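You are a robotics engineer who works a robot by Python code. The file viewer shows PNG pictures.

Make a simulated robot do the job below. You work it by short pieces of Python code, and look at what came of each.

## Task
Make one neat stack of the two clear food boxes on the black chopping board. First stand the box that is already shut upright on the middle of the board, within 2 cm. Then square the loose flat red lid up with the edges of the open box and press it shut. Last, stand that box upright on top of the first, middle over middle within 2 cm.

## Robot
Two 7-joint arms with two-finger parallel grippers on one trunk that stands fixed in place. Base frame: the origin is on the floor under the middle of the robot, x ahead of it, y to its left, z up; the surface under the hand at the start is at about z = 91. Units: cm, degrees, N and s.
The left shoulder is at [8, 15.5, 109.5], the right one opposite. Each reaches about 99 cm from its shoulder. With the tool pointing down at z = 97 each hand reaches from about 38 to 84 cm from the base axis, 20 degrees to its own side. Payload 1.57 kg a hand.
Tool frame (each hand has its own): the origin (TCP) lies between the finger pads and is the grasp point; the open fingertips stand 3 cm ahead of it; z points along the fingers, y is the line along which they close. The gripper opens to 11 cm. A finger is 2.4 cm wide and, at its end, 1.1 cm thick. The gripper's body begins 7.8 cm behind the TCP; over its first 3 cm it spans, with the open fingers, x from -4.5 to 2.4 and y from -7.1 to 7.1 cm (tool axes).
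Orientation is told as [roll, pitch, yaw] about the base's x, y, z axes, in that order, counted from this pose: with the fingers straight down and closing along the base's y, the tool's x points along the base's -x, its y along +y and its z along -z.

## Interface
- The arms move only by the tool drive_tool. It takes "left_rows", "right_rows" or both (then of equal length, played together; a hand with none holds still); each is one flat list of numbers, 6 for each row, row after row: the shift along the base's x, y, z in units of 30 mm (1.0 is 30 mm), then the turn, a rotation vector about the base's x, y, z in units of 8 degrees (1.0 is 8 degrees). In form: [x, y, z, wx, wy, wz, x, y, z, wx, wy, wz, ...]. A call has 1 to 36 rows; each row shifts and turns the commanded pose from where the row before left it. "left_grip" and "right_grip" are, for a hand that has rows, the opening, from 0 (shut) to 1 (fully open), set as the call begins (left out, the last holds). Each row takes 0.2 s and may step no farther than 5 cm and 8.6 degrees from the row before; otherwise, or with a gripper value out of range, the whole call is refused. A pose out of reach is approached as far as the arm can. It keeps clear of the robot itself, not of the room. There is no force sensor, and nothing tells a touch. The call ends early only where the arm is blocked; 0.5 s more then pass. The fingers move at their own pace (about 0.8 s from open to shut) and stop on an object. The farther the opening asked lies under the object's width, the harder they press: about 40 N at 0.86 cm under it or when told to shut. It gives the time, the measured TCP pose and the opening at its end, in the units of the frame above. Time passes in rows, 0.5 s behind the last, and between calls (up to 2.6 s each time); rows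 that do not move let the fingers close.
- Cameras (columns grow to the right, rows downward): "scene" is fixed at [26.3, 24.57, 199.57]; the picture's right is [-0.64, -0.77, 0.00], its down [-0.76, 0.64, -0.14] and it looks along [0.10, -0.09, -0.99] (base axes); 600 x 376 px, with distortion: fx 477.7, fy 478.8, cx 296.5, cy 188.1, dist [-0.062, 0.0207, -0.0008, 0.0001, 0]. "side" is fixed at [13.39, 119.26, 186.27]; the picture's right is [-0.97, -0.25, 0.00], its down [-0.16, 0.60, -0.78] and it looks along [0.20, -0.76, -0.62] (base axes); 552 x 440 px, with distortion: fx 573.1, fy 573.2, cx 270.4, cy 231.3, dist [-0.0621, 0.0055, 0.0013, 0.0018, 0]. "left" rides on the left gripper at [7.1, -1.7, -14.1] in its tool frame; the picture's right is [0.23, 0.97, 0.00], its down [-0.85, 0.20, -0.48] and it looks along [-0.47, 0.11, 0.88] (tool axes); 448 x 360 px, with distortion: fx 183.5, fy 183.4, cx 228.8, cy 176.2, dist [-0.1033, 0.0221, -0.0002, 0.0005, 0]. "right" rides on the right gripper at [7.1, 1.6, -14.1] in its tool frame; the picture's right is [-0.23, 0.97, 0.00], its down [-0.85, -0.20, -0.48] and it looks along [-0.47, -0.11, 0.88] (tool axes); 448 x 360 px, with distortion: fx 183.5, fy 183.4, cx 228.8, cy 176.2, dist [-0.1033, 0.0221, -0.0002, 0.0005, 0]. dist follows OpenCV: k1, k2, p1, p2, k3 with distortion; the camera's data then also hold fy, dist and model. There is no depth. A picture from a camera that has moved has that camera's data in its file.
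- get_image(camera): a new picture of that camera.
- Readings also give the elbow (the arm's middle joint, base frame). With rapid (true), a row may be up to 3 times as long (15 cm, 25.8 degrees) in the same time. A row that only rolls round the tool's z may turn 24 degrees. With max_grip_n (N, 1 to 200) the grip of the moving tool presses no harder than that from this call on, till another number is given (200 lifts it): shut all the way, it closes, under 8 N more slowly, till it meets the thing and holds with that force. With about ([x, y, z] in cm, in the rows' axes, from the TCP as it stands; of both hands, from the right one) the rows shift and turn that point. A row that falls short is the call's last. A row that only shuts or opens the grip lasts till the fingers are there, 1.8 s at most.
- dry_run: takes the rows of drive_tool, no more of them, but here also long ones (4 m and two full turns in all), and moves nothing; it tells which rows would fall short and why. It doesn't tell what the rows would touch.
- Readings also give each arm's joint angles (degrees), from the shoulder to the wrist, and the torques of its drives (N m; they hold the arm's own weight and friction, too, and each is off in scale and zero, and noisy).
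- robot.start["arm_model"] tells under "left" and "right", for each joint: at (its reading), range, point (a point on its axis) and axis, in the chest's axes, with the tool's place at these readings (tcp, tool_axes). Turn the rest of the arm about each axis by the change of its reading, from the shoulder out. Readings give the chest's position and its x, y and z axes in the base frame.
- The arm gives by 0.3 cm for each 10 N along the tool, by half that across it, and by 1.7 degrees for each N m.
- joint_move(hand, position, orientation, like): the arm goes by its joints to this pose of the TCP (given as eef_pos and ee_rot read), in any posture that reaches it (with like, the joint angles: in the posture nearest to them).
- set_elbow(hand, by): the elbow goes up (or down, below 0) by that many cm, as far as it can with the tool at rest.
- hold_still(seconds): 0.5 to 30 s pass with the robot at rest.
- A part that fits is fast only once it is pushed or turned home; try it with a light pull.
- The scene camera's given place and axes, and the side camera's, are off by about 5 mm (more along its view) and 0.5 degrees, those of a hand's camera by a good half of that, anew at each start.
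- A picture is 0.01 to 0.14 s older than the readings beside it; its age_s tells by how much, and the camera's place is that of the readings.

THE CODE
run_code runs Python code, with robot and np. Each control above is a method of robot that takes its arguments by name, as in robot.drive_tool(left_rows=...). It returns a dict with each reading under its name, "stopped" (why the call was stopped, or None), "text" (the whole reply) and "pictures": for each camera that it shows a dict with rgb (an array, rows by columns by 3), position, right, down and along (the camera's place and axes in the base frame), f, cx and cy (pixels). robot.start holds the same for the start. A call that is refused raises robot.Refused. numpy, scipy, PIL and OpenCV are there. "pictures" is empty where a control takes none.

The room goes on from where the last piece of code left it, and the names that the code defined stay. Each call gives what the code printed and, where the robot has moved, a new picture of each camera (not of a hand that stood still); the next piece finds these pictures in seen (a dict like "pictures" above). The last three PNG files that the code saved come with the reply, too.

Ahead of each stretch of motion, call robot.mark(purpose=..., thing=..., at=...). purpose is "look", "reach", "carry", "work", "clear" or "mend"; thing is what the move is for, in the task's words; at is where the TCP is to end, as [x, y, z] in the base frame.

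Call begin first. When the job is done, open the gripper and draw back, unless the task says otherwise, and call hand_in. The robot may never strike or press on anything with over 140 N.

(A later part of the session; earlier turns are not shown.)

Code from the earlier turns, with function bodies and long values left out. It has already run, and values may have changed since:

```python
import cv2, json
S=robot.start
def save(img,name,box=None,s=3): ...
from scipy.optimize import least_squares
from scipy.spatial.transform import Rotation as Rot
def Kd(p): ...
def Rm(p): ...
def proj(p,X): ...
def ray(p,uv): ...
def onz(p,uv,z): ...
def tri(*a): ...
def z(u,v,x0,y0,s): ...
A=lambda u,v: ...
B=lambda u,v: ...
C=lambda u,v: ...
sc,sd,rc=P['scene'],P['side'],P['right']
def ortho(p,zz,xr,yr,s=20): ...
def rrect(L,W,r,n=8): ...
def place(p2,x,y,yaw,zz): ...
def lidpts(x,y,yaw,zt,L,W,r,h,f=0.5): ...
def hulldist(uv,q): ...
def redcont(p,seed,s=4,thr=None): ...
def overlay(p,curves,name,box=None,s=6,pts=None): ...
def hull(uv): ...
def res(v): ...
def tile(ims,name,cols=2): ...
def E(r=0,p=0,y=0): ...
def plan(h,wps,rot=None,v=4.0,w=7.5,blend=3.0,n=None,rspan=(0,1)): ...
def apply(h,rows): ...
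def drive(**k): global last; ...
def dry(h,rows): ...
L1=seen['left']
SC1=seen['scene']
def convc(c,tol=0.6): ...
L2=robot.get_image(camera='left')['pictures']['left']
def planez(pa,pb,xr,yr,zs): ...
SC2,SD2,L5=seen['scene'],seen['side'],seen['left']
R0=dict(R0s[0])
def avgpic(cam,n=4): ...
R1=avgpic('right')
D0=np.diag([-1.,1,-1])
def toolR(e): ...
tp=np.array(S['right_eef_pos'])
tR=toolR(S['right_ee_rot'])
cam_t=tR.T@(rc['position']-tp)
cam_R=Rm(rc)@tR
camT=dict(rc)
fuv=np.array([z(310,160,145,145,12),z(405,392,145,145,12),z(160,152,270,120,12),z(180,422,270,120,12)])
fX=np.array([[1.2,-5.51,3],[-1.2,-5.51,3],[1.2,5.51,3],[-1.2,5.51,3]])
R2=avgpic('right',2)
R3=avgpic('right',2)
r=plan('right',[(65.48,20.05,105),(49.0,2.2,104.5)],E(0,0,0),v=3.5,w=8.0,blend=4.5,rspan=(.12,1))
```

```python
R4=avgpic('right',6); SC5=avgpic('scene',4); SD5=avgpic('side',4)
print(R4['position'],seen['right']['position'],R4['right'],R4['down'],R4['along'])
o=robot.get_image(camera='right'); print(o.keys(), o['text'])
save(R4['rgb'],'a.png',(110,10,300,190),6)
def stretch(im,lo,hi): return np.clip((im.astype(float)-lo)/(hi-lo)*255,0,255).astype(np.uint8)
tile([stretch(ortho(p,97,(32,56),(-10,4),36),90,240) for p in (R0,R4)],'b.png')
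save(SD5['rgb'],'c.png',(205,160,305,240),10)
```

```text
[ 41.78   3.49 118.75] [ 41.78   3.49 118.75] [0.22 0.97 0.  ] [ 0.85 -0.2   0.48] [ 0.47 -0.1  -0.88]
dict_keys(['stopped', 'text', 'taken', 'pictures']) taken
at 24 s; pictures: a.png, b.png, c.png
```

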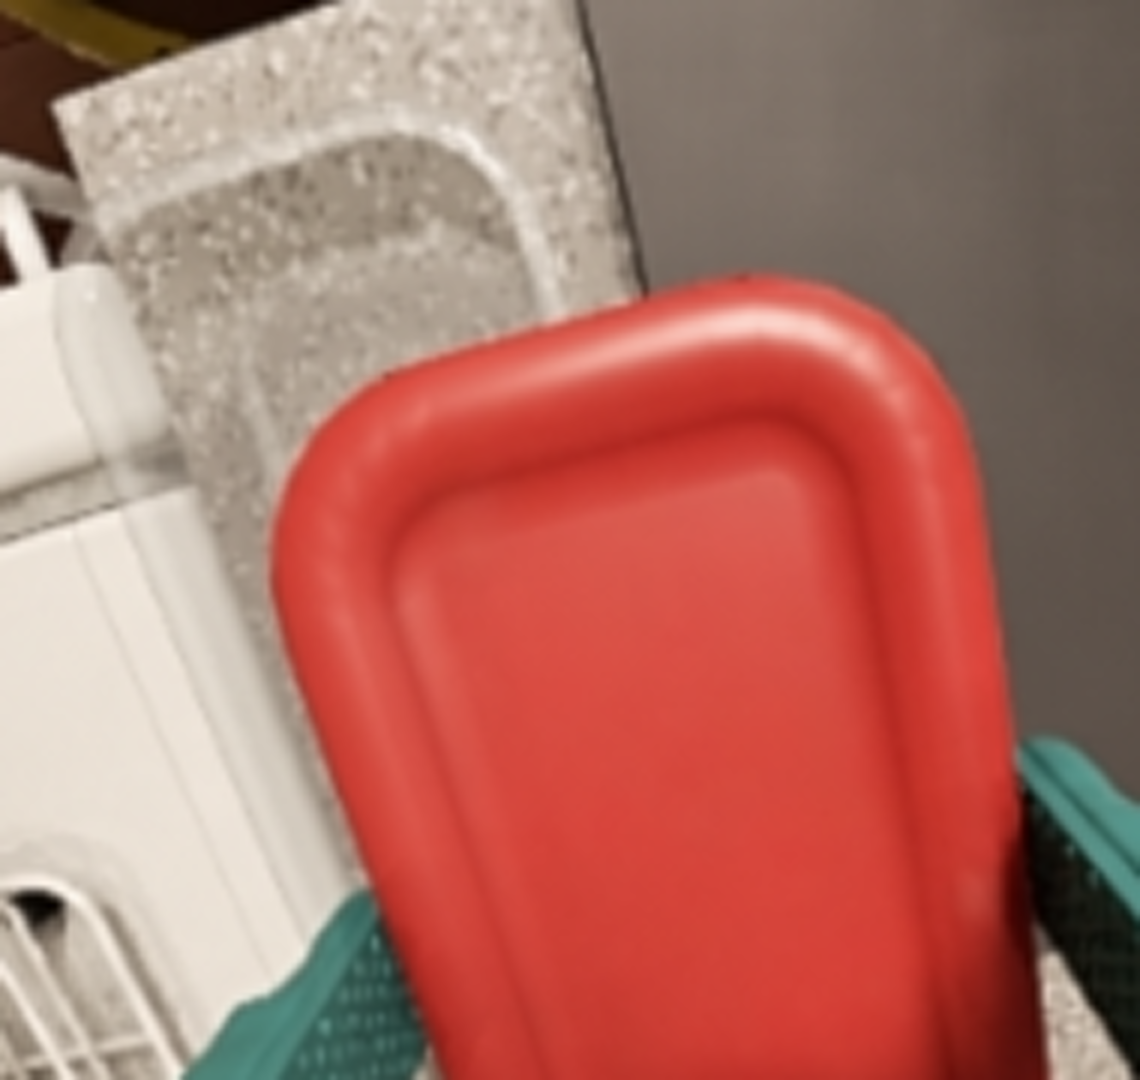

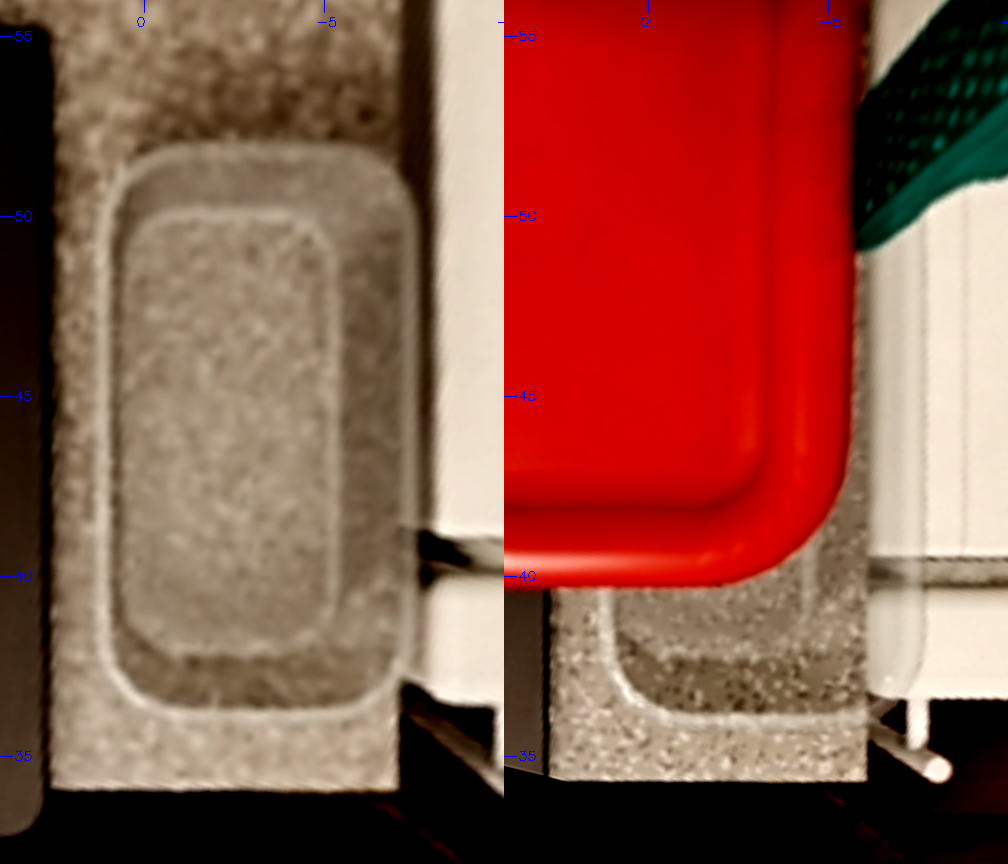

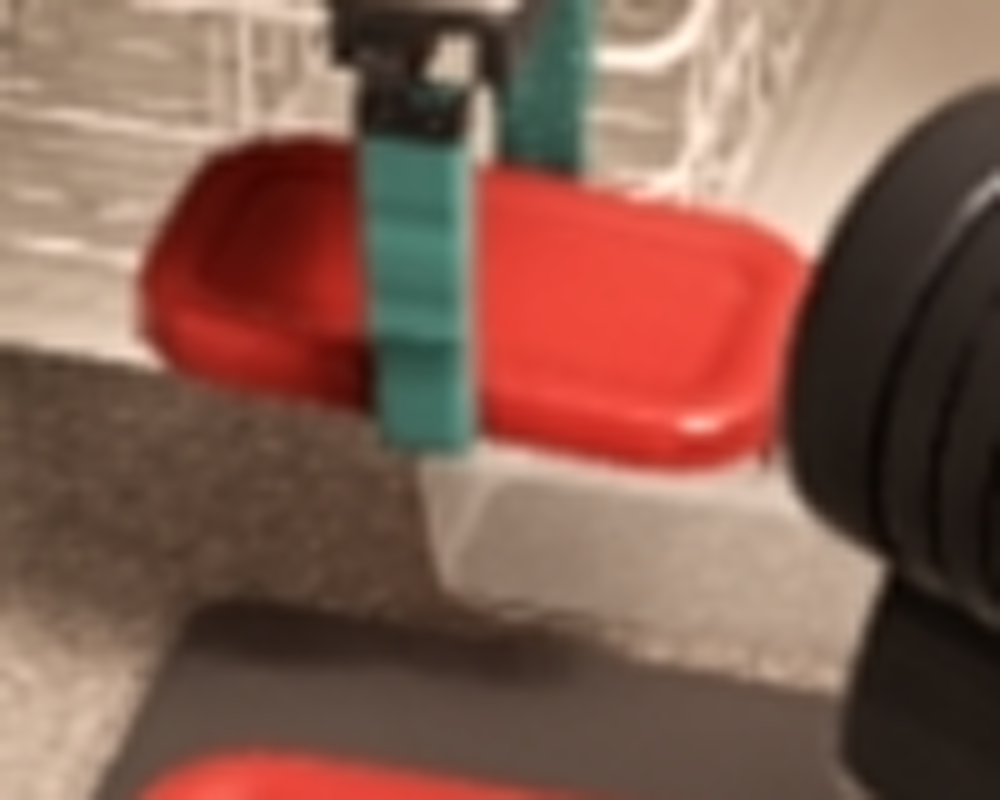

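```python
from scipy.ndimage import map_coordinates, gaussian_filter1d
def edgefit(p,uvh,chan,rng=3.0,n=160,sign=-1,valid=None):
    # sample along the outline normals, find strongest step
    h=np.vstack([uvh,uvh[:1]]); s=np.r_[0,np.cumsum(np.linalg.norm(np.diff(h,axis=0),axis=1))]
    t=np.linspace(0,s[-1],n,endpoint=False); f=lambda t:np.c_[np.interp(t%s[-1],s,h[:,0]),np.interp(t%s[-1],s,h[:,1])]
    q=f(t); d=f(t+1)-f(t-1); nn=np.c_[d[:,1],-d[:,0]]; nn/=np.linalg.norm(nn,axis=1)[:,None]
    nn*=np.sign(((q-q.mean(0))*nn).sum(1))[:,None]
    k=np.arange(-rng,rng+.01,.1); out=[]
    for a,b in zip(q,nn):
        if valid is not None and not valid(a): continue
        pr=map_coordinates(chan,[a[1]+k*b[1],a[0]+k*b[0]],order=3,mode='nearest')
        g=sign*np.gradient(gaussian_filter1d(pr,3)); i=g.argmax()
        if 2<i<len(k)-3: out.append(a+k[i]*b)
    return np.array(out)
def rg(p): im=p['rgb'].astype(float); return im[...,0]-im[...,1]
def fitlid(p,v0,zt,valid=None,fix=None):
    v=np.array(v0,float)
    for it in range(3):
        c=edgefit(p,hull(proj(p,lidpts(v[0],v[1],v[2],zt,v[3],v[4],v[5],1.5,.7))),rg(p),4 if it==0 else 2.5,valid=valid)
        def f(w):
            return np.r_[hulldist(proj(p,lidpts(w[0],w[1],w[2],zt,w[3],w[4],w[5],1.5,.7)),c),(w[3]-fix)*100 if fix else 0]
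        r=least_squares(f,v,loss='soft_l1',f_scale=.3); v=r.x
    return v,r.fun.std(),c
print('L1',fitlid(L1,[44.4,47.75,0,16.8,9.8,3],97.85)[:2])
for zt in(93.3,93.6):
    v,e,c=fitlid(R1,[65.5,19.8,89.7,17,9.9,3],zt); print('R1',zt,v,e)
    for nm,p in(('R2',R2),('R3',R3)):
        w,e,c=fitlid(p,v,zt,valid=lambda a:a[1]<135 or (a[0]<220 and a[1]<150),fix=v[3]); print(nm,p['position'],w,e)
    dz=R4['position'][2]-R3['position'][2]
    w,e,c=fitlid(R4,[48.9,1.9,0,*v[3:]],zt+dz,valid=lambda a:a[1]<195,fix=v[3]); print('R4',zt+dz,w,e)
overlay(R4,[hull(proj(R4,lidpts(w[0],w[1],w[2],zt+dz,w[3],w[4],w[5],1.5,.7)))],'a.png',box=(130,40,310,220),pts=c)
for nm,p in(('R0',R0),('R1',R1),('R2',R2),('R3',R3),('R4',R4)):
    Rt=Rm(p).T@cam_R; print(nm,p['position']-Rt@cam_t,Rot.from_matrix(Rt@D0).as_euler('xyz',degrees=True))
print('counter R1-R2',planez(R1,R2,(58.5,70),(7.5,9.5),np.arange(89.5,92.5,.05)),planez(R1,R2,(73,80),(8,18),np.arange(89.5,92.5,.05)))
```

```text
L1 (array([44.35, 47.77, -0.1 , 16.91,  9.8 ,  3.1 ]), np.float64(0.14152024680418776))
R1 93.3 [65.44 19.87 89.64 17.57 10.07  3.16] 0.30085053432027536
R2 [ 63.78  12.74 108.58] [65.39 19.92 89.9  17.57 10.03  3.11] 0.3936016285548378
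R3 [ 63.66  12.67 108.51] [65.43 19.9  89.25 17.57  9.97  3.1 ] 0.34830587592820483
R4 103.53999999999999 [49.02  1.85  0.07 17.57 10.03  3.2 ] 0.47993363657085314
R1 93.6 [65.42 19.77 89.65 17.34  9.94  3.13] 0.2982066728911889
R2 [ 63.78  12.74 108.58] [65.36 19.84 89.87 17.34  9.84  3.05] 0.39928258005006384
R3 [ 63.66  12.67 108.51] [65.4  19.82 89.25 17.34  9.78  3.04] 0.3523540098774188
R4 103.83999999999999 [48.93  1.88  0.1  17.34  9.85  3.13] 0.488171314976559
R0 [ 51.21   1.37 119.94] [-0.18  0.28 -0.09]
R1 [ 65.58  19.58 101.57] [-0.07  0.07 88.34]
R2 [65.47 19.68 94.46] [ 0.03  0.14 88.98]
R3 [65.34 19.63 94.41] [ 0.    0.05 89.1 ]
R4 [ 48.77   1.94 104.65] [ 0.12  0.02 -0.01]
counter R1-R2 (np.float64(89.5), np.float32(0.75)) (np.float64(91.3), np.float32(0.79))
at 24 s; pictures: a.png
```

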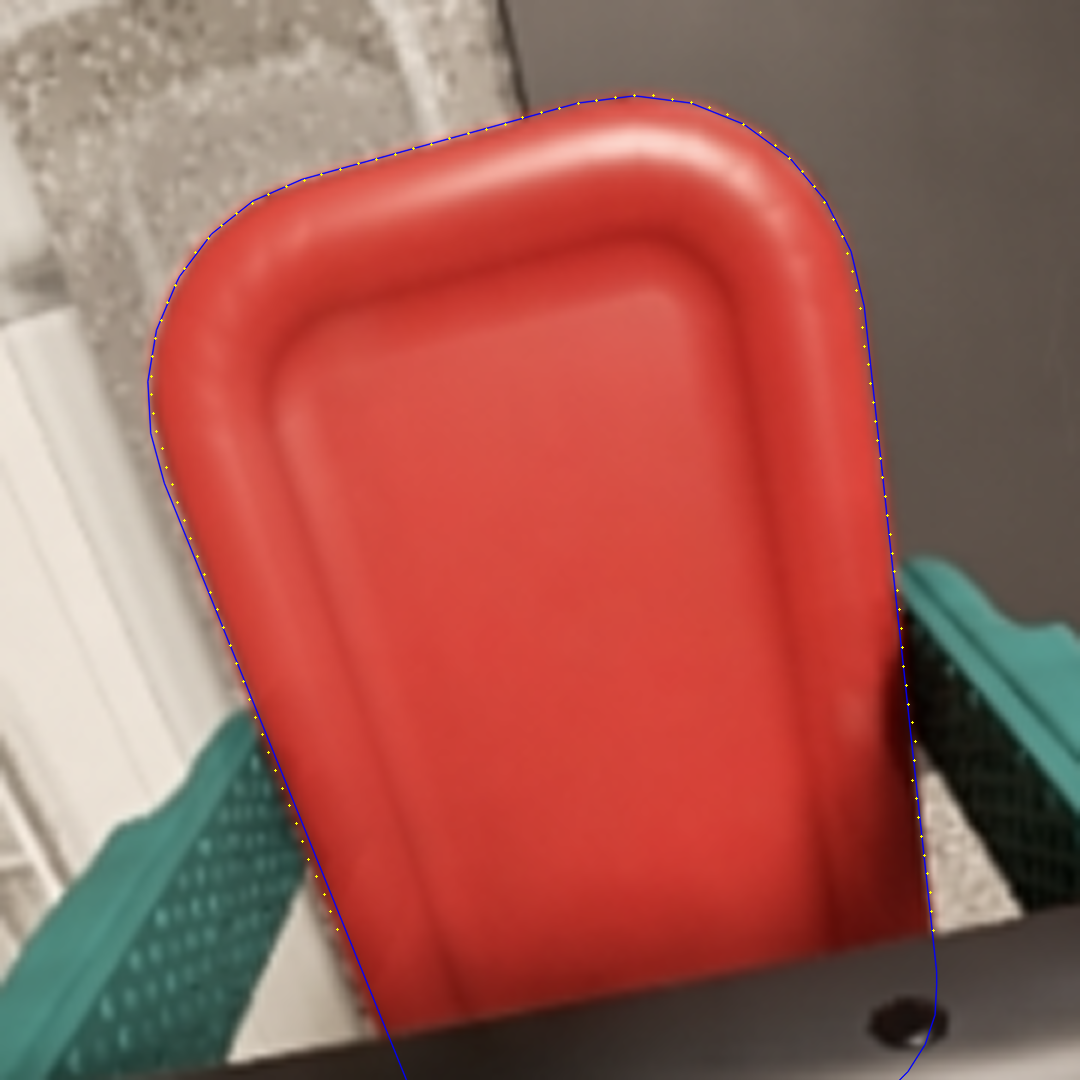

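```python
def gray(p): return p['rgb'].astype(float).mean(2)
def lineedge(p,a,b,zz,chan,sign,rng=.8,n=12,half=.6):
    a=np.array(a,float);b=np.array(b,float);d=(b-a)/np.linalg.norm(b-a);nn=np.array([-d[1],d[0]]);k=np.arange(-rng,rng,.02);out=[]
    for t in np.linspace(0,1,n):
        q=a+(b-a)*t;pr=0
        for u in np.linspace(-half,half,9):
            X=q+u*d+k[:,None]*nn; uv=proj(p,np.c_[X,np.full(len(k),zz)]); pr=pr+map_coordinates(chan,[uv[:,1],uv[:,0]],order=3,mode='nearest')
        g=sign*np.gradient(gaussian_filter1d(pr,3)); out.append(q+k[g.argmax()]*nn)
    return np.array(out)
g=gray(R0)
print(lineedge(R0,(34,2.6),(54,2.6),92.2,g,-1).T)
print(lineedge(R0,(40,41.2),(54,41.2),92.2,g,1).T)
print(lineedge(R0,(56.7,5),(56.7,39),92.2,g,-1).T)
print('R1 lid sides'); 
print(lineedge(R1,(60.5,14.5),(60.5,25),93.0,rg(R1),-1).T)
print(lineedge(R1,(70.3,14.5),(70.3,25),93.0,rg(R1),1).T)
print('R4 lid sides'); 
print(lineedge(R4,(43.5,-3),(52,-3),103.2,rg(R4),1).T)
print(lineedge(R4,(43.5,6.8),(52,6.8),103.2,rg(R4),-1).T)
print('L1'); 
print(lineedge(L1,(39,42.9),(49.5,42.9),97.2,rg(L1),1).T)
print(lineedge(L1,(39,52.6),(49.5,52.6),97.2,rg(L1),-1).T)
print('R0 box1')
print(lineedge(R0,(39,26.7),(49.5,26.7),98.8,rg(R0),-1).T)
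print(lineedge(R0,(39,16.9),(49.5,16.9),97.6,rg(R0),1).T)
```

```text
[[34.   35.82 37.64 39.45 41.27 43.09 44.91 46.73 48.55 50.36 52.18 54.  ]
 [ 2.56  2.52  2.54  2.5   2.48  2.52  2.14  2.5   2.42  2.42  2.46  2.46]]
[[40.   41.27 42.55 43.82 45.09 46.36 47.64 48.91 50.18 51.45 52.73 54.  ]
 [41.38 41.36 41.38 41.34 41.34 41.38 41.36 41.36 41.38 41.36 41.36 41.32]]
[[57.02 57.02 56.92 57.06 57.   56.82 56.88 57.   57.04 56.92 56.94 56.82]
 [ 5.    8.09 11.18 14.27 17.36 20.45 23.55 26.64 29.73 32.82 35.91 39.  ]]
R1 lid sides
[[60.5  60.48 60.48 60.46 60.46 60.46 60.46 60.46 60.46 60.46 60.48 60.48]
 [14.5  15.45 16.41 17.36 18.32 19.27 20.23 21.18 22.14 23.09 24.05 25.  ]]
[[70.24 70.26 70.3  70.3  70.32 70.34 70.38 70.38 70.4  70.42 70.46 70.46]
 [14.5  15.45 16.41 17.36 18.32 19.27 20.23 21.18 22.14 23.09 24.05 25.  ]]
R4 lid sides
[[43.5  44.27 45.05 45.82 46.59 47.36 48.14 48.91 49.68 50.45 51.23 52.  ]
 [-2.98 -3.   -3.02 -3.04 -3.06 -3.1  -3.12 -3.12 -3.14 -3.16 -3.16 -3.2 ]]
[[43.5  44.27 45.05 45.82 46.59 47.36 48.14 48.91 49.68 50.45 51.23 52.  ]
 [ 6.72  6.74  6.74  6.76  6.76  6.78  6.78  6.76  6.36  6.74  6.76  6.78]]
L1
[[39.   39.95 40.91 41.86 42.82 43.77 44.73 45.68 46.64 47.59 48.55 49.5 ]
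 [42.92 42.9  42.9  42.9  42.9  42.9  42.9  42.9  42.9  42.88 42.88 42.88]]
[[39.   39.95 40.91 41.86 42.82 43.77 44.73 45.68 46.64 47.59 48.55 49.5 ]
 [52.64 52.64 52.64 52.68 52.68 52.66 52.66 52.66 52.66 52.66 52.66 52.64]]
R0 box1
[[39.   39.95 40.91 41.86 42.82 43.77 44.73 45.68 46.64 47.59 48.55 49.5 ]
 [26.74 26.74 26.74 26.74 26.74 26.74 26.74 26.74 26.74 26.74 26.74 26.7 ]]
[[39.   39.95 40.91 41.86 42.82 43.77 44.73 45.68 46.64 47.59 48.55 49.5 ]
 [17.34 17.3  17.3  17.3  17.3  17.26 17.3  17.3  17.28 17.24 17.24 17.34]]
at 24 s; pictures: none, as the robot has not moved
```

```python
def lid6(v,L=16.95,W=9.82,r=3.1,h=1.5,f=.7):
    X=lidpts(0,0,0,0,L,W,r,h,f)
    return E(v[3],v[4],v[5]).apply(X)+v[:3]
def fit6(p,v0,valid=None,free=(0,1,2,3,4,5),**k):
    v=np.array(v0,float); free=list(free)
    for it in range(4):
        c=edgefit(p,hull(proj(p,lid6(v,**k))),rg(p),4 if it==0 else 2.2,valid=valid)
        def f(w):
            u=v.copy();u[free]=w; return hulldist(proj(p,lid6(u,**k)),c)
        r=least_squares(f,v[free],loss='soft_l1',f_scale=.2); v[free]=r.x
    return v,round(r.fun.std(),2),c
print('L1 box1',fit6(L1,[44.35,47.77,97.85,0,0,0])[:2])
print('R1 lid',fit6(R1,[65.4,19.8,93.5,0,0,89.6])[:2])
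print('R1 lid',fit6(R1,[65.4,19.8,93.5,0,0,89.6],free=(0,1,2,4,5))[:2])
print('R3 lid',fit6(R3,[65.4,19.8,93.5,0,0,89.6],valid=lambda a:a[1]<135 or (a[0]<220 and a[1]<150),free=(0,1,2,4,5))[:2])
v4,e,c=fit6(R4,[48.9,1.9,103.8,0,0,0],valid=lambda a:a[1]<198,free=(0,1,2,4,5));print('R4 lid',v4,e)
print('R4 lid',fit6(R4,[48.9,1.9,103.8,0,0,0],valid=lambda a:a[1]<198)[:2])
ims=[overlay(R4,[hull(proj(R4,lid6(v4)))],None,box=(130,40,310,220),s=4,pts=c)]
for nm,p,v0,val in(('sd lid',sd,[65.4,19.8,93.3,0,0,89.6],None),('sd box1',sd,[44.2,48,97.85,0,0,0],None),('SD2 box1',SD2,[44.1,21.8,99,0,0,0],None),('SD5 lid',SD5,[48.7,1.9,103.5,0,0,0],lambda a:a[0]<238 or 255<a[0]<281)):
    v,e,c=fit6(p,v0,valid=val,free=(0,1,2,4) if 'SD5' in nm else (0,1,2,4,5)); print(nm,v,e)
    ims.append(overlay(p,[hull(proj(p,lid6(v)))],None,s=7,pts=c))
tile(ims[:2]+ims[3:],'a.png')
tile([cv2.resize(p['rgb'][170:290,0:120],None,fx=6,fy=6,interpolation=cv2.INTER_CUBIC) for p in(L1,L2)],'b.png')
```

```text
L1 box1 (array([44.36, 47.78, 97.8 , -0.39, -0.09, -0.11]), np.float64(0.14))
R1 lid (array([65.37, 19.53, 93.87, -0.92, -2.41, 89.72]), np.float64(0.19))
R1 lid (array([65.4 , 19.53, 93.88,  0.  , -2.35, 89.7 ]), np.float64(0.19))
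R3 lid (array([65.4 , 19.5 , 93.88,  0.  , -4.35, 89.21]), np.float64(0.36))
R4 lid [ 48.65   1.87 104.04   0.    -3.38  -0.18] 0.25
R4 lid (array([ 48.66,   1.8 , 104.07,   1.96,  -3.18,  -0.19]), np.float64(0.24))
sd lid [64.8  20.39 94.11  0.   -5.88 91.76] 0.54
sd box1 [43.83 48.54 98.71  0.   -1.47  0.74] 0.34
SD2 box1 [ 43.55  23.57 100.81   0.     0.13  -0.05] 0.24
SD5 lid [ 48.35   3.72 104.76   0.    -3.12   0.  ] 0.3
at 24 s; pictures: a.png, b.png
```

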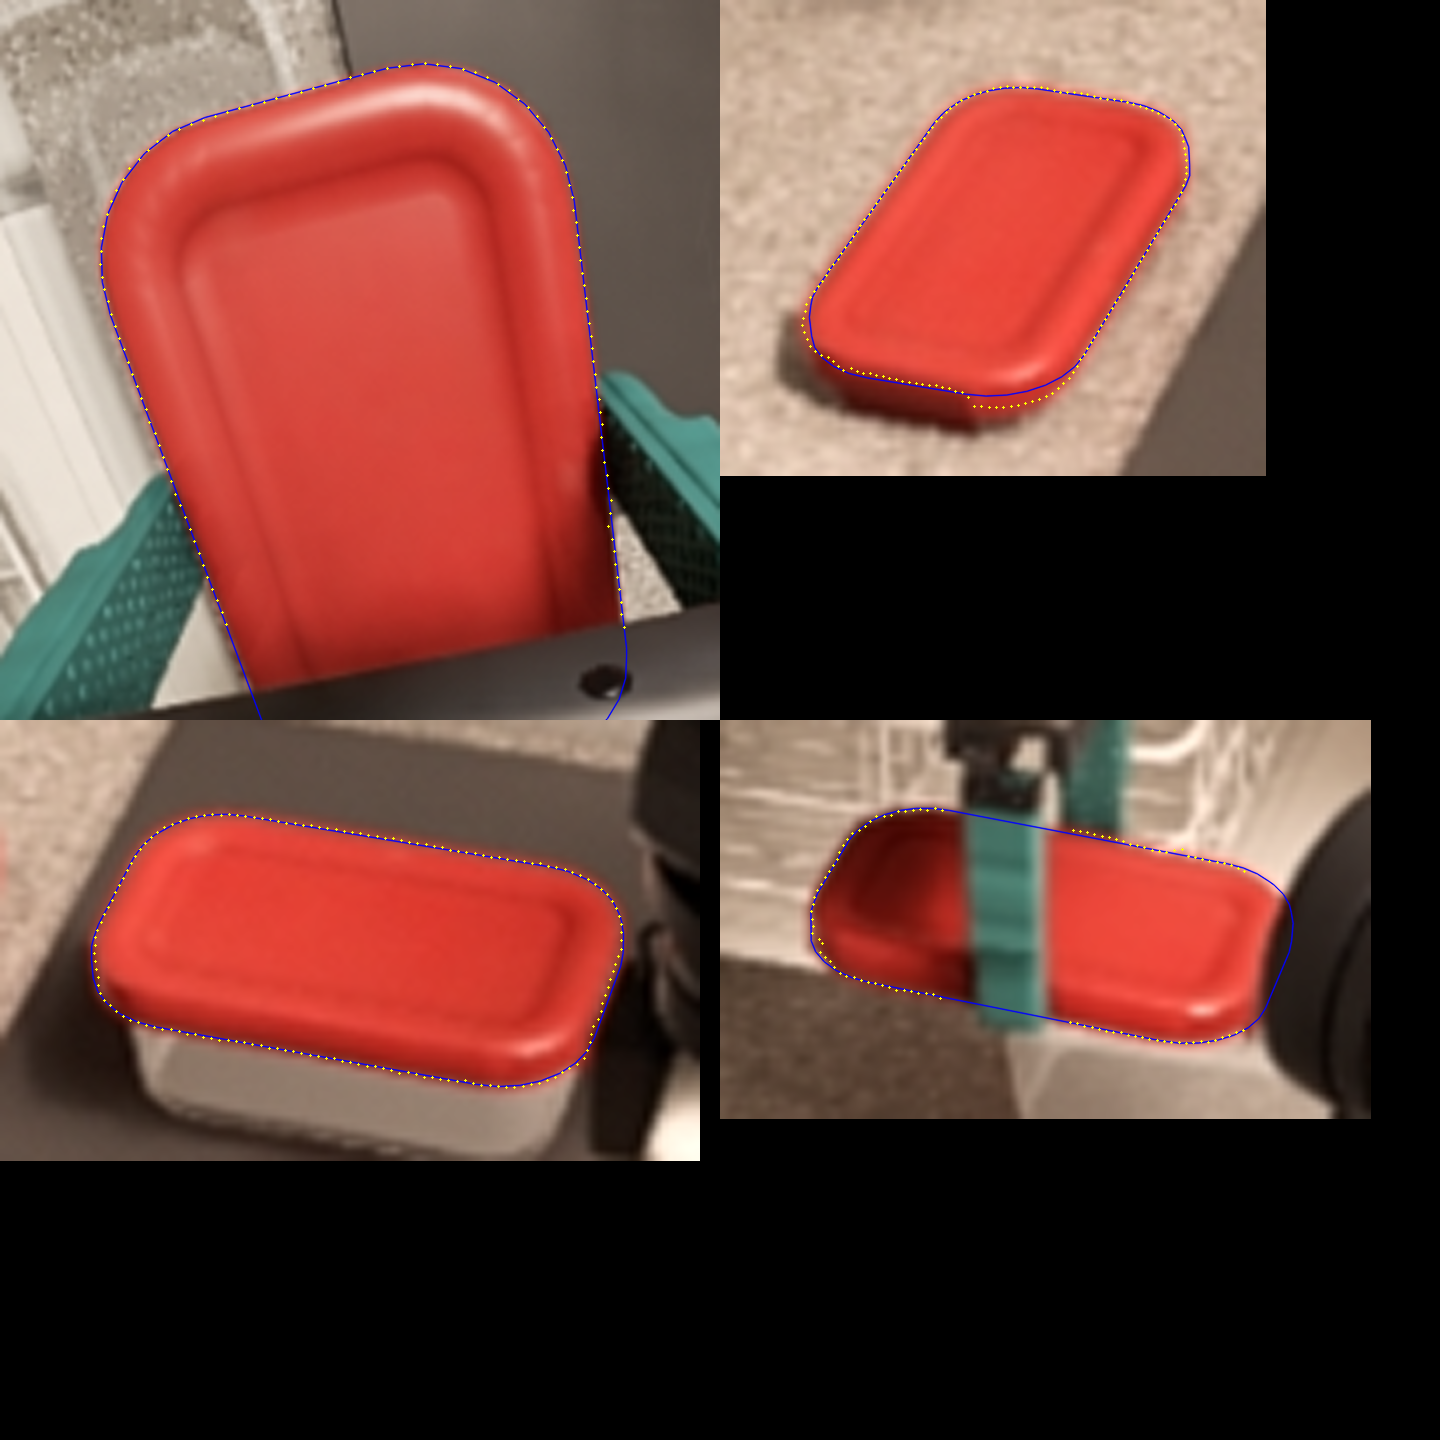

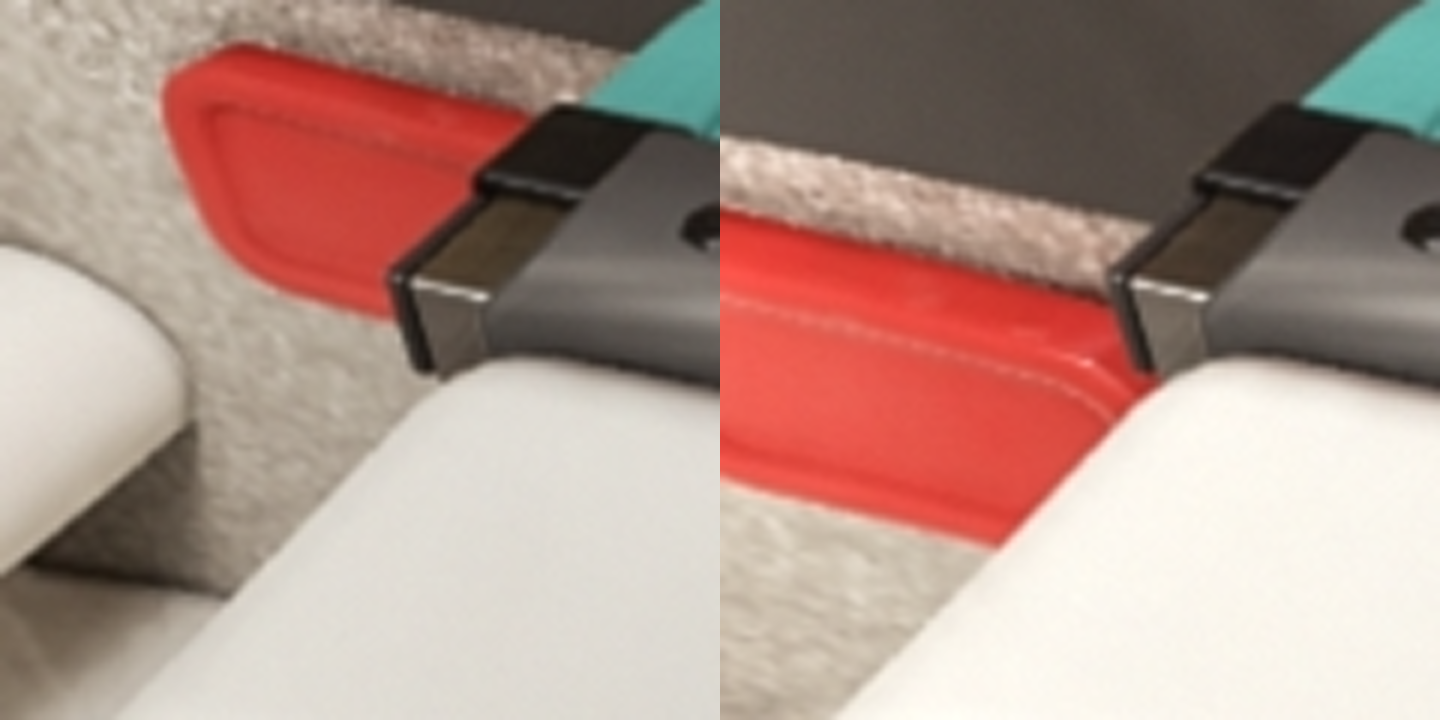

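```python
o=drive(right_rows=plan('right',[(44.35,-2.75,103.6),(44.35,-2.75,101.4)],E(0,3.1,0.1),v=2.2,blend=1.5,rspan=(0,.8)))
R5=avgpic('right',4); SD6=avgpic('side',4); SC6=avgpic('scene',4)
print(R5['position'])
v5,e,c=fit6(R5,[44,-3,101,0,0,0],valid=lambda a:a[1]<198,free=(0,1,2,4,5));print('R5 lid',v5,e)
rim=place(rrect(15.8,8.9,2.6),43.95,-3.05,0,97.5); bot=place(rrect(13.8,7.2,2),43.95,-3.05,0,91.6)
overlay(R5,[hull(proj(R5,lid6(v5))),proj(R5,rim)],'a.png',box=(120,20,320,220),s=5)
save(SD6['rgb'],'b.png',(230,165,320,240),12)
save(SC6['rgb'],'c.png',(290,60,400,160),10)
```

```text
right cmd [ 44.35  -2.75 101.4 ] [0.  3.1 0.1] meas [44.35, -3.06, 101.5] [0.1, 3.0, 0.2] w 9.71
   q [-23.4, 14.6, -2.1, 122.3, -9.1, 49.5, 27.7] tq [-2.97, -12.18, 3.94, -7.52, -0.05, 0.12, -0.04]
[ 38.12  -1.43 116.02]
R5 lid [ 44.16  -3.1  100.94   0.    -0.3   -0.14] 0.34
at 25 s; pictures: scene, right, side, a.png, b.png, c.png
```

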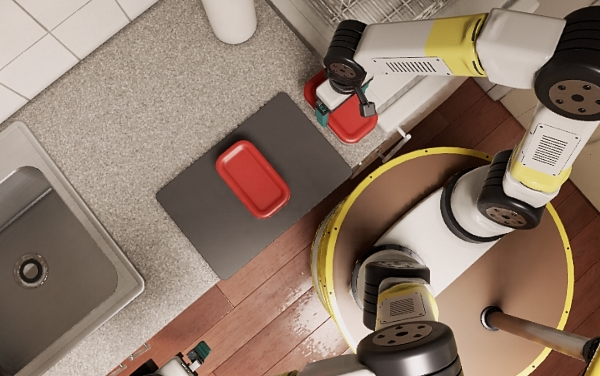

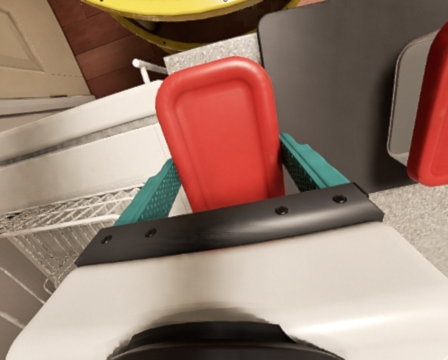

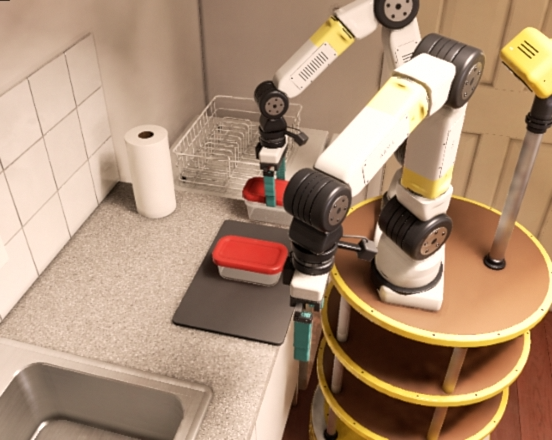

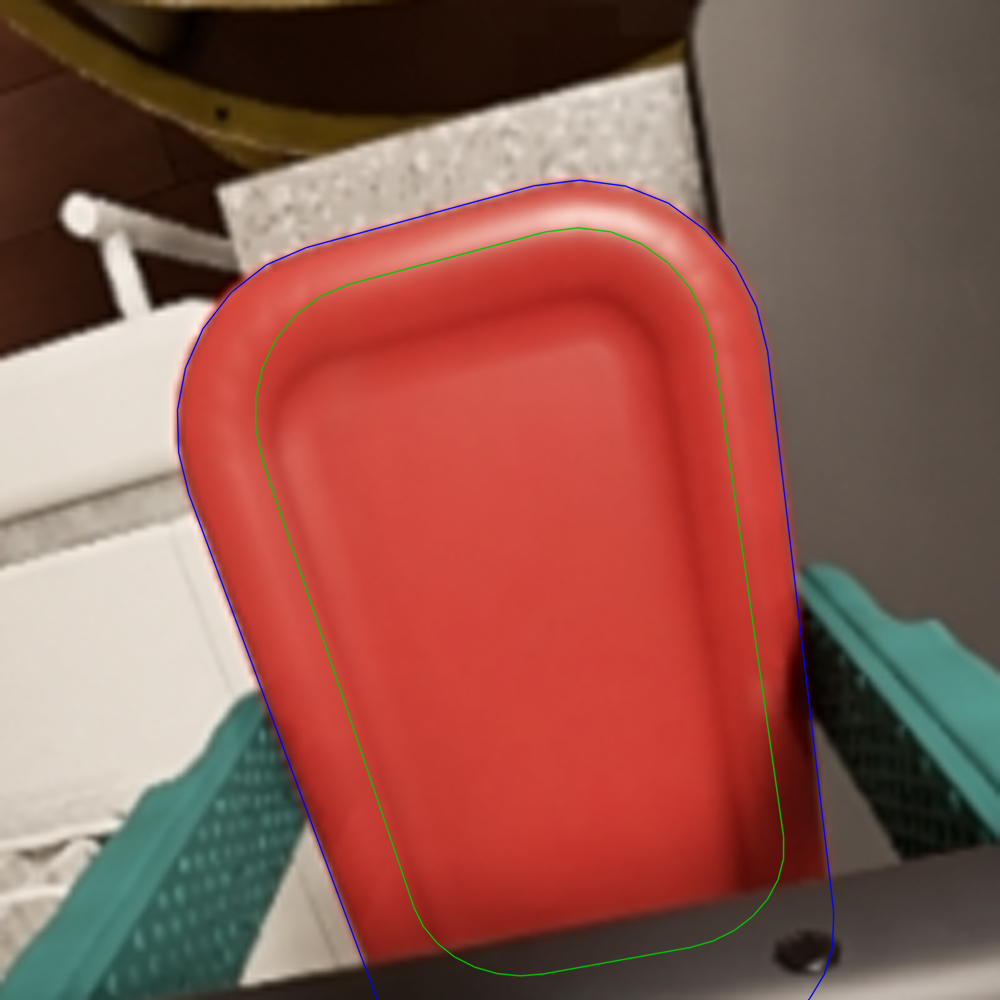

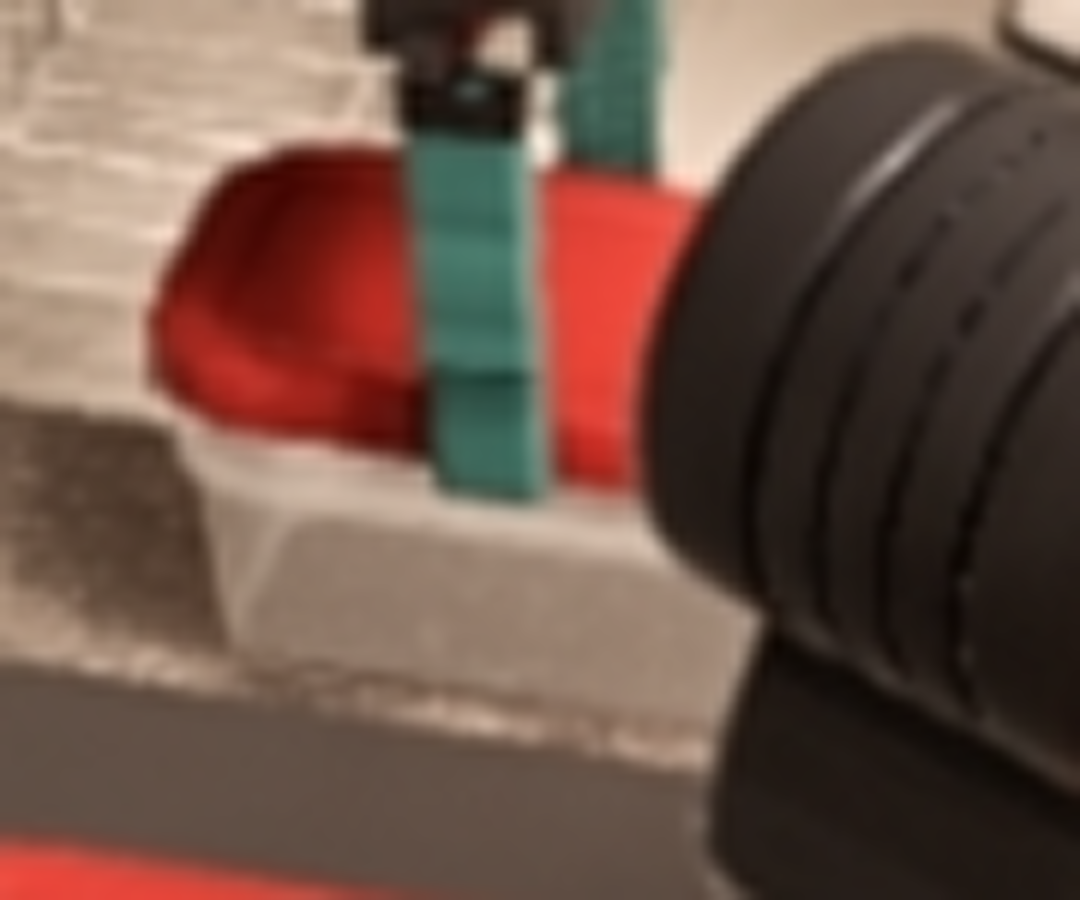

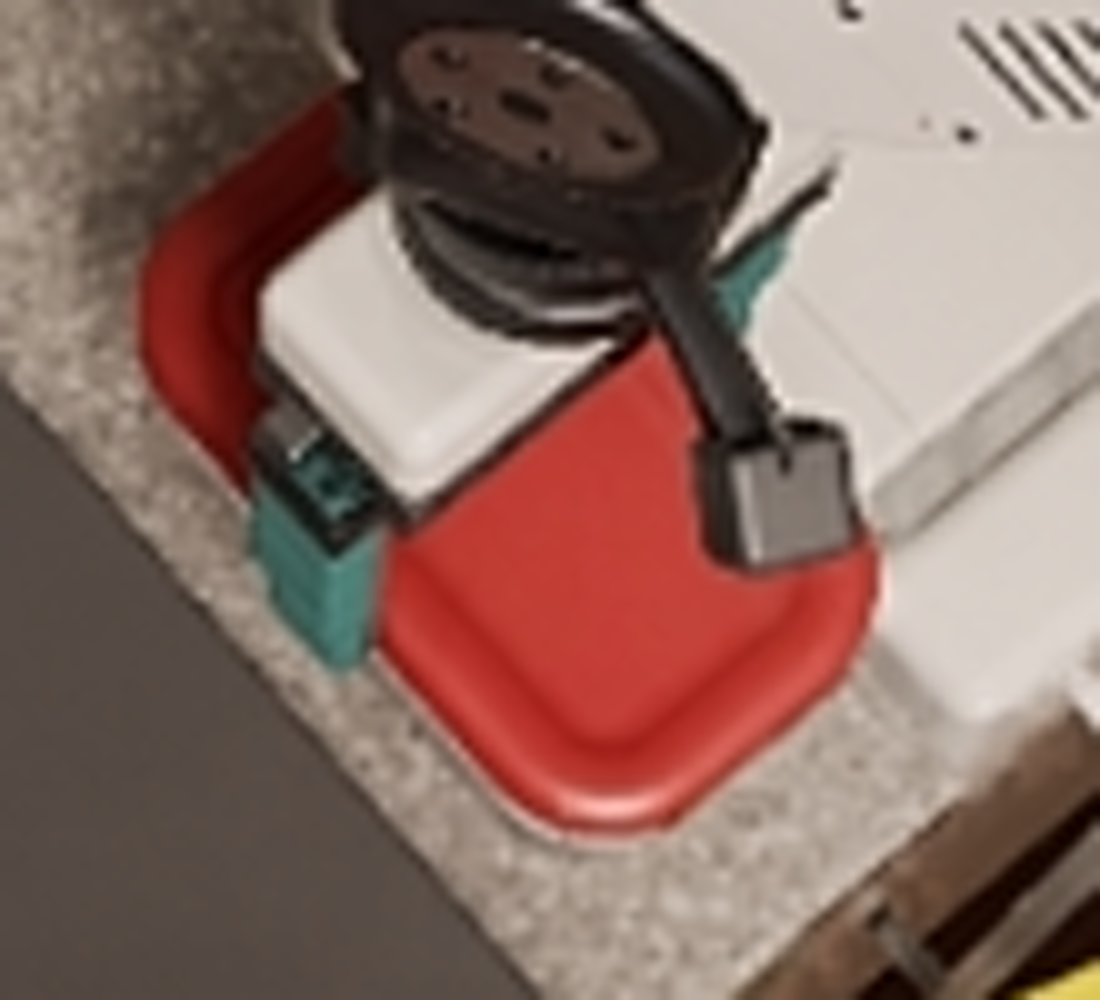

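```python
for nm,p in(('R0',R0),('R4',R4),('R5',R5)):
    e=lineedge(p,(32.7,-6.5),(32.7,0.5),91.4,gray(p),-1,n=6,half=.4); b=lineedge(p,(33.5,2.6),(35,2.6),92.6,gray(p),-1,n=3,half=.3)
    print(nm,'counter edge',e[:,0],'board edge',b[:,1])
# scene camera: lid
val=lambda a:(a[1]>122 and a[0]>326 and not(a[0]>372 and a[1]<113)) or (a[0]<321 and a[1]<107 and a[0]+0*a[1]<321)
for zt in(100.3,100.7):
    v,e,c=fit6(SC6,[44.7,-3.1,zt,0,0,0],valid=val,free=(0,1,5)); print('scene lid',v,e)
v,e,c=fit6(SC2,[44.7,21.6,99,0,0,0],free=(0,1,5)); print('scene box1',v,e)
SCo=dict(sc); SCo['rgb']=np.mean([sc['rgb'],SC2['rgb'],SC1['rgb']],0).astype(np.uint8)
tile([stretch(ortho(SCo,97.1,(33,56),(-10,4),36),90,240),ortho(SC6,99.6,(33,56),(-10,4),36)],'a.png')
```

```text
R0 counter edge [32.46 32.46 32.48 32.48 32.48 32.5 ] board edge [2.56 2.56 2.56]
R4 counter edge [32.36 32.34 32.36 32.36 32.36 32.36] board edge [2.62 2.58 2.62]
R5 counter edge [32.54 32.54 32.54 32.54 32.56 32.56] board edge [2.48 2.48 2.48]
scene lid [ 44.78  -3.23 100.3    0.     0.     0.1 ] 0.36
scene lid [ 44.73  -3.14 100.7    0.     0.     0.04] 0.3
scene box1 [44.57 21.65 99.    0.    0.    0.18] 0.29
at 25 s; pictures: a.png
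```

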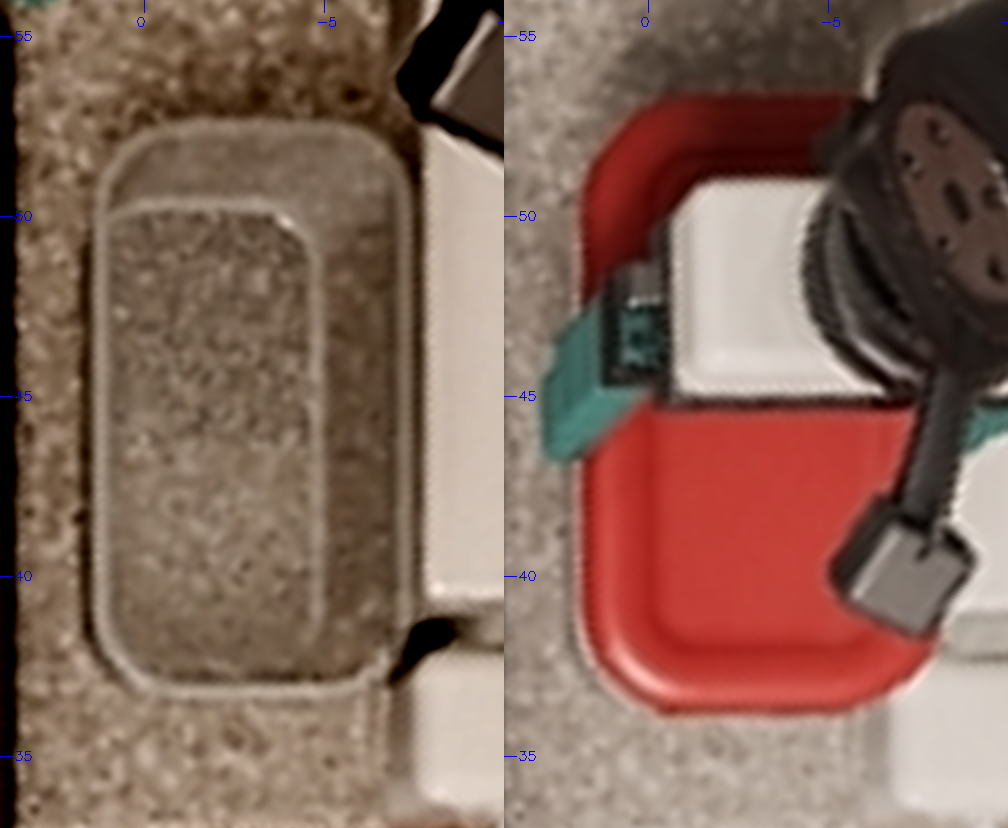

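```python
robot.mark(purpose="work",thing="press the red lid shut on the open box",at=[44.3,-3.0,98.4])
o=drive(right_rows=plan('right',[(44.29,-2.72,98.5)],v=.7))
R6=avgpic('right',3); SD7=avgpic('side',3)
v6,e,c=fit6(R6,[44,-3,98.4,0,0,0],valid=lambda a:a[1]<198,free=(0,1,2,4,5));print('R6 lid',v6,e,R6['position'])
save(SD7['rgb'],'b.png',(230,165,320,240),12)
```

```text
right cmd [44.29 -2.72 98.5 ] [0.  3.1 0.1] meas [44.31, -2.9, 99.06] [0.0, 2.2, 0.2] w 9.73
   q [-23.4, 16.8, -2.5, 124.5, -10.0, 44.5, 28.6] tq [-2.92, -8.54, 3.2, -5.29, -0.17, -0.62, -0.02]
R6 lid [44.15 -2.94 98.59  0.    0.75 -0.15] 0.3 [ 37.88  -1.29 113.55]
at 27 s; pictures: scene, right, side, b.png
```

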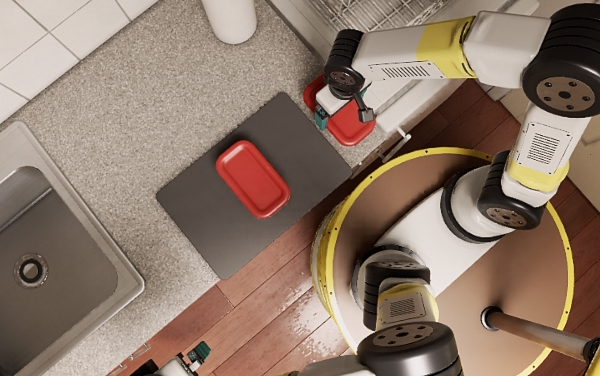

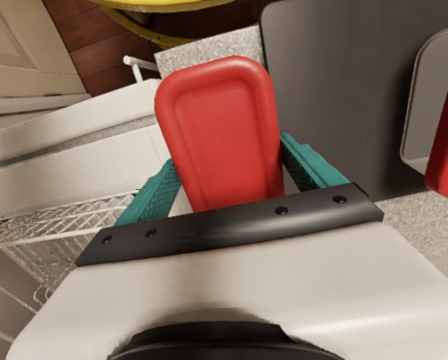

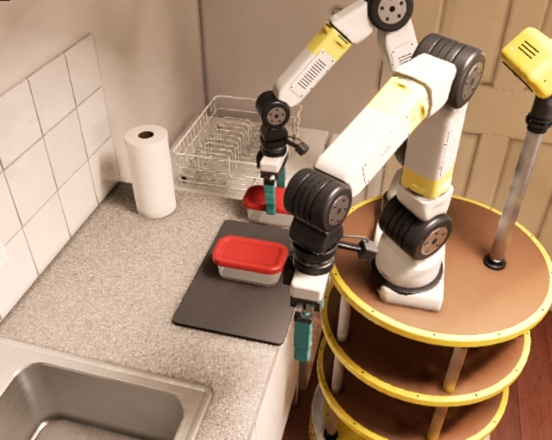

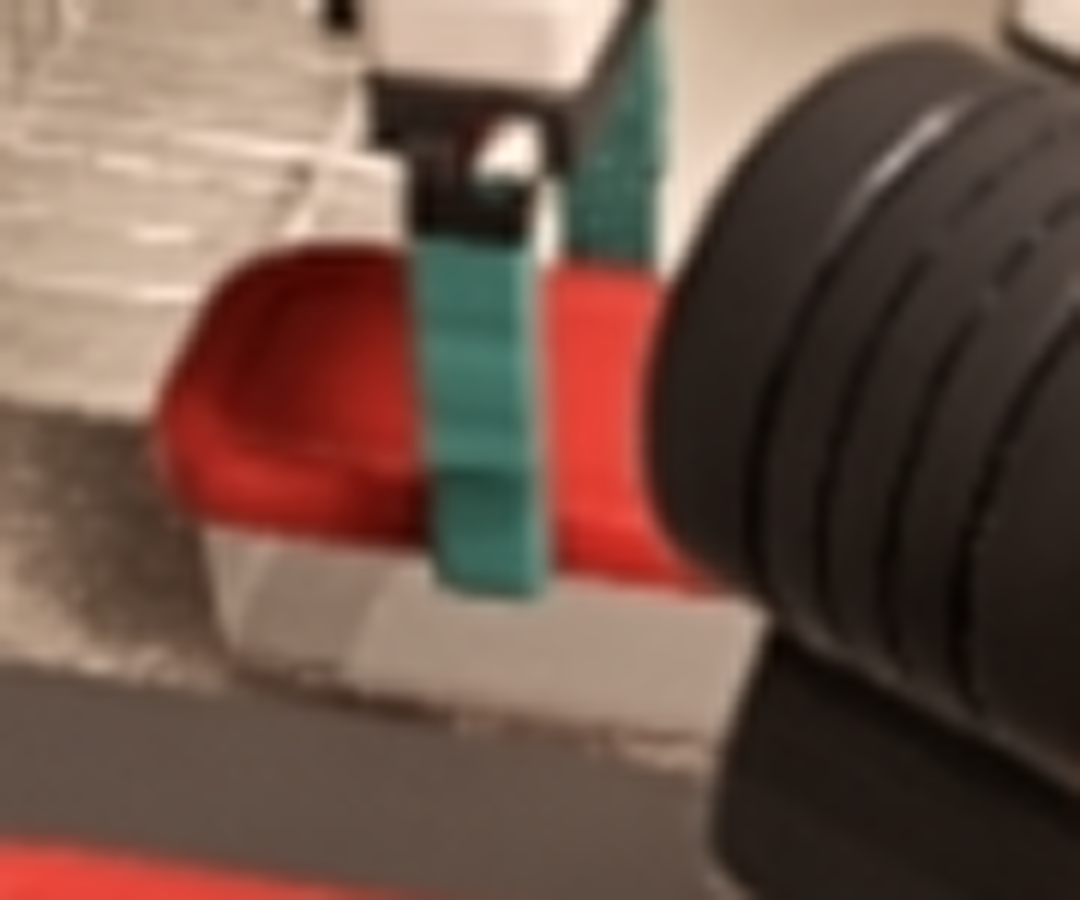

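```python
inimg=lambda a:3<a[0]<444 and a[1]>3
v,e,c=fit6(R0,[44.3,21.9,99.3,0,0,0],valid=inimg,free=(0,1,2,5)); print('R0 box1',v,e)
for nm,p in(('R4',R4),):
    v,e,c=fit6(p,[44.1,21.9,99.3,0,0,0],valid=inimg,free=(0,1,2,5)); print(nm,'box1',v,e)
im1=overlay(p,[hull(proj(p,lid6(v)))],None,box=(320,0,448,170),s=4,pts=c)
im2=overlay(R6,[hull(proj(R6,lid6(v6))),hull(proj(R5,lid6(v5)))],None,box=(130,40,310,220),s=4)
tile([im1,im2],'a.png')
# side camera: height at known y
for nm,p,v0,val in(('box1 on counter',sd,[44,48.0,97.85,0,0,0],None),('box1 on board',SD2,[44,21.8,99,0,0,0],None),('hover',SD6,[44,-3.06,100.5,0,0,0],lambda a:a[0]<261 or 277<a[0]<282),('now',SD7,[44,-2.95,98.2,0,0,0],lambda a:a[0]<261 or 277<a[0]<282)):
    v,e,c=fit6(p,v0,valid=val,free=(0,2,4)); print(nm,v,e)
```

```text
R0 box1 [44.32 22.58 98.15  0.    0.   -0.11] 0.53
R4 box1 [43.73 21.4  99.71  0.    0.   -0.19] 0.26
box1 on counter [44.05 48.   98.03  0.   -1.55  0.  ] 0.42
box1 on board [44.11 21.8  99.2   0.   -0.87  0.  ] 0.26
hover [ 44.24  -3.06 100.37   0.    -0.44   0.  ] 0.34
now [44.31 -2.95 97.93  0.    1.43  0.  ] 0.25
at 27 s; pictures: a.png
```

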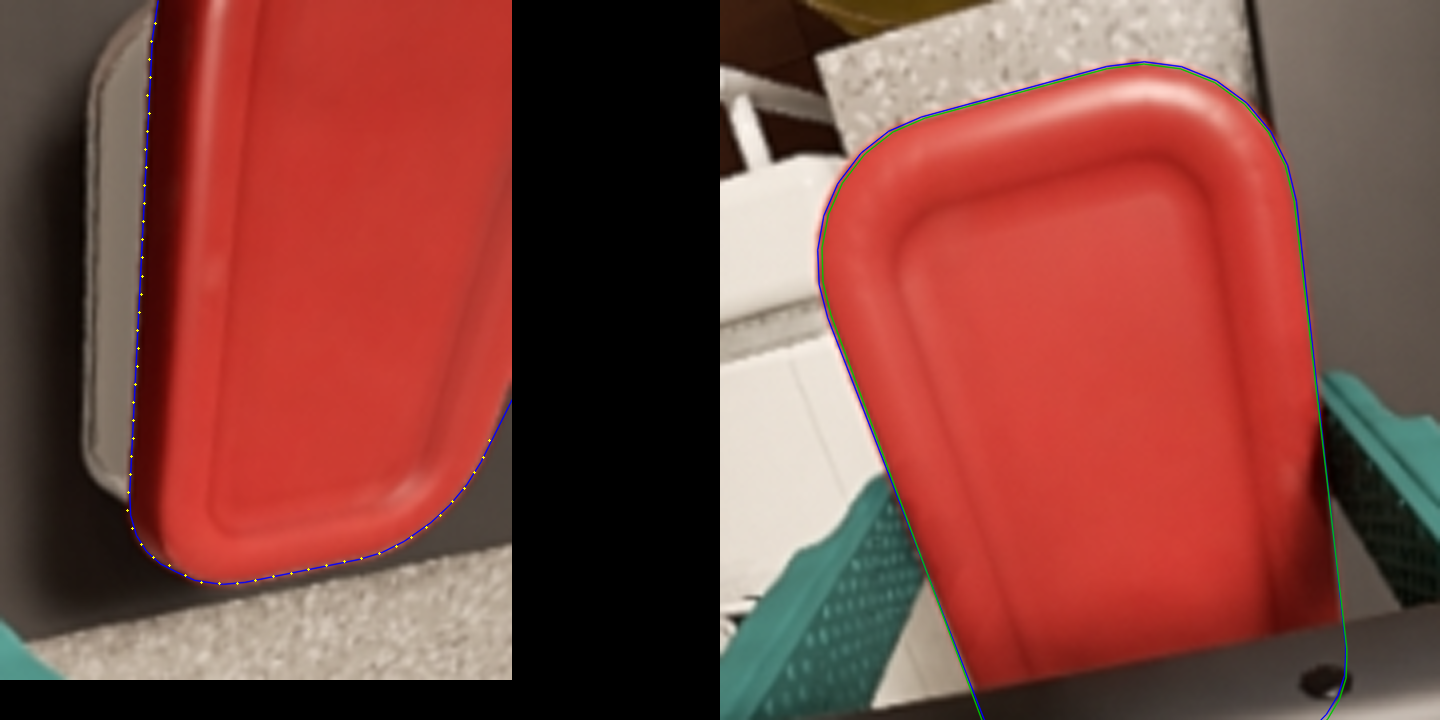

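```python
o=drive(right_rows=np.array([[0,0,-.35/3,0,0,0]]*3+[[0]*6]))
R7=avgpic('right',3); SD8=avgpic('side',3)
v7,e,c=fit6(R7,[44,-3,98.4,0,0,0],valid=lambda a:a[1]<198,free=(0,1,2,4,5));print('R7 lid',v7,e,R7['position'])
v,e,c=fit6(SD8,[44,-2.95,98.0,0,0,0],valid=lambda a:a[0]<261 or 277<a[0]<282,free=(0,2,4)); print(v,e)
tile([cv2.resize(p['rgb'][175:235,235:295],None,fx=11,fy=11,interpolation=cv2.INTER_CUBIC) for p in(SD7,SD8)],'b.png')
```

```text
right cmd [44.29 -2.72 97.45] [0.  3.1 0.1] meas [44.34, -2.83, 98.88] [0.0, 2.9, 0.1] w 9.75
   q [-23.2, 17.5, -2.4, 123.8, -9.6, 45.1, 28.1] tq [-0.07, 2.15, 2.81, -2.12, -0.25, -2.95, -0.04]
R7 lid [44.06 -3.09 98.49  0.   -0.17 -0.14] 0.3 [ 38.02  -1.41 113.39]
[44.33 -2.95 97.87  0.    0.79  0.  ] 0.3
at 28 s; pictures: scene, side, b.png
```

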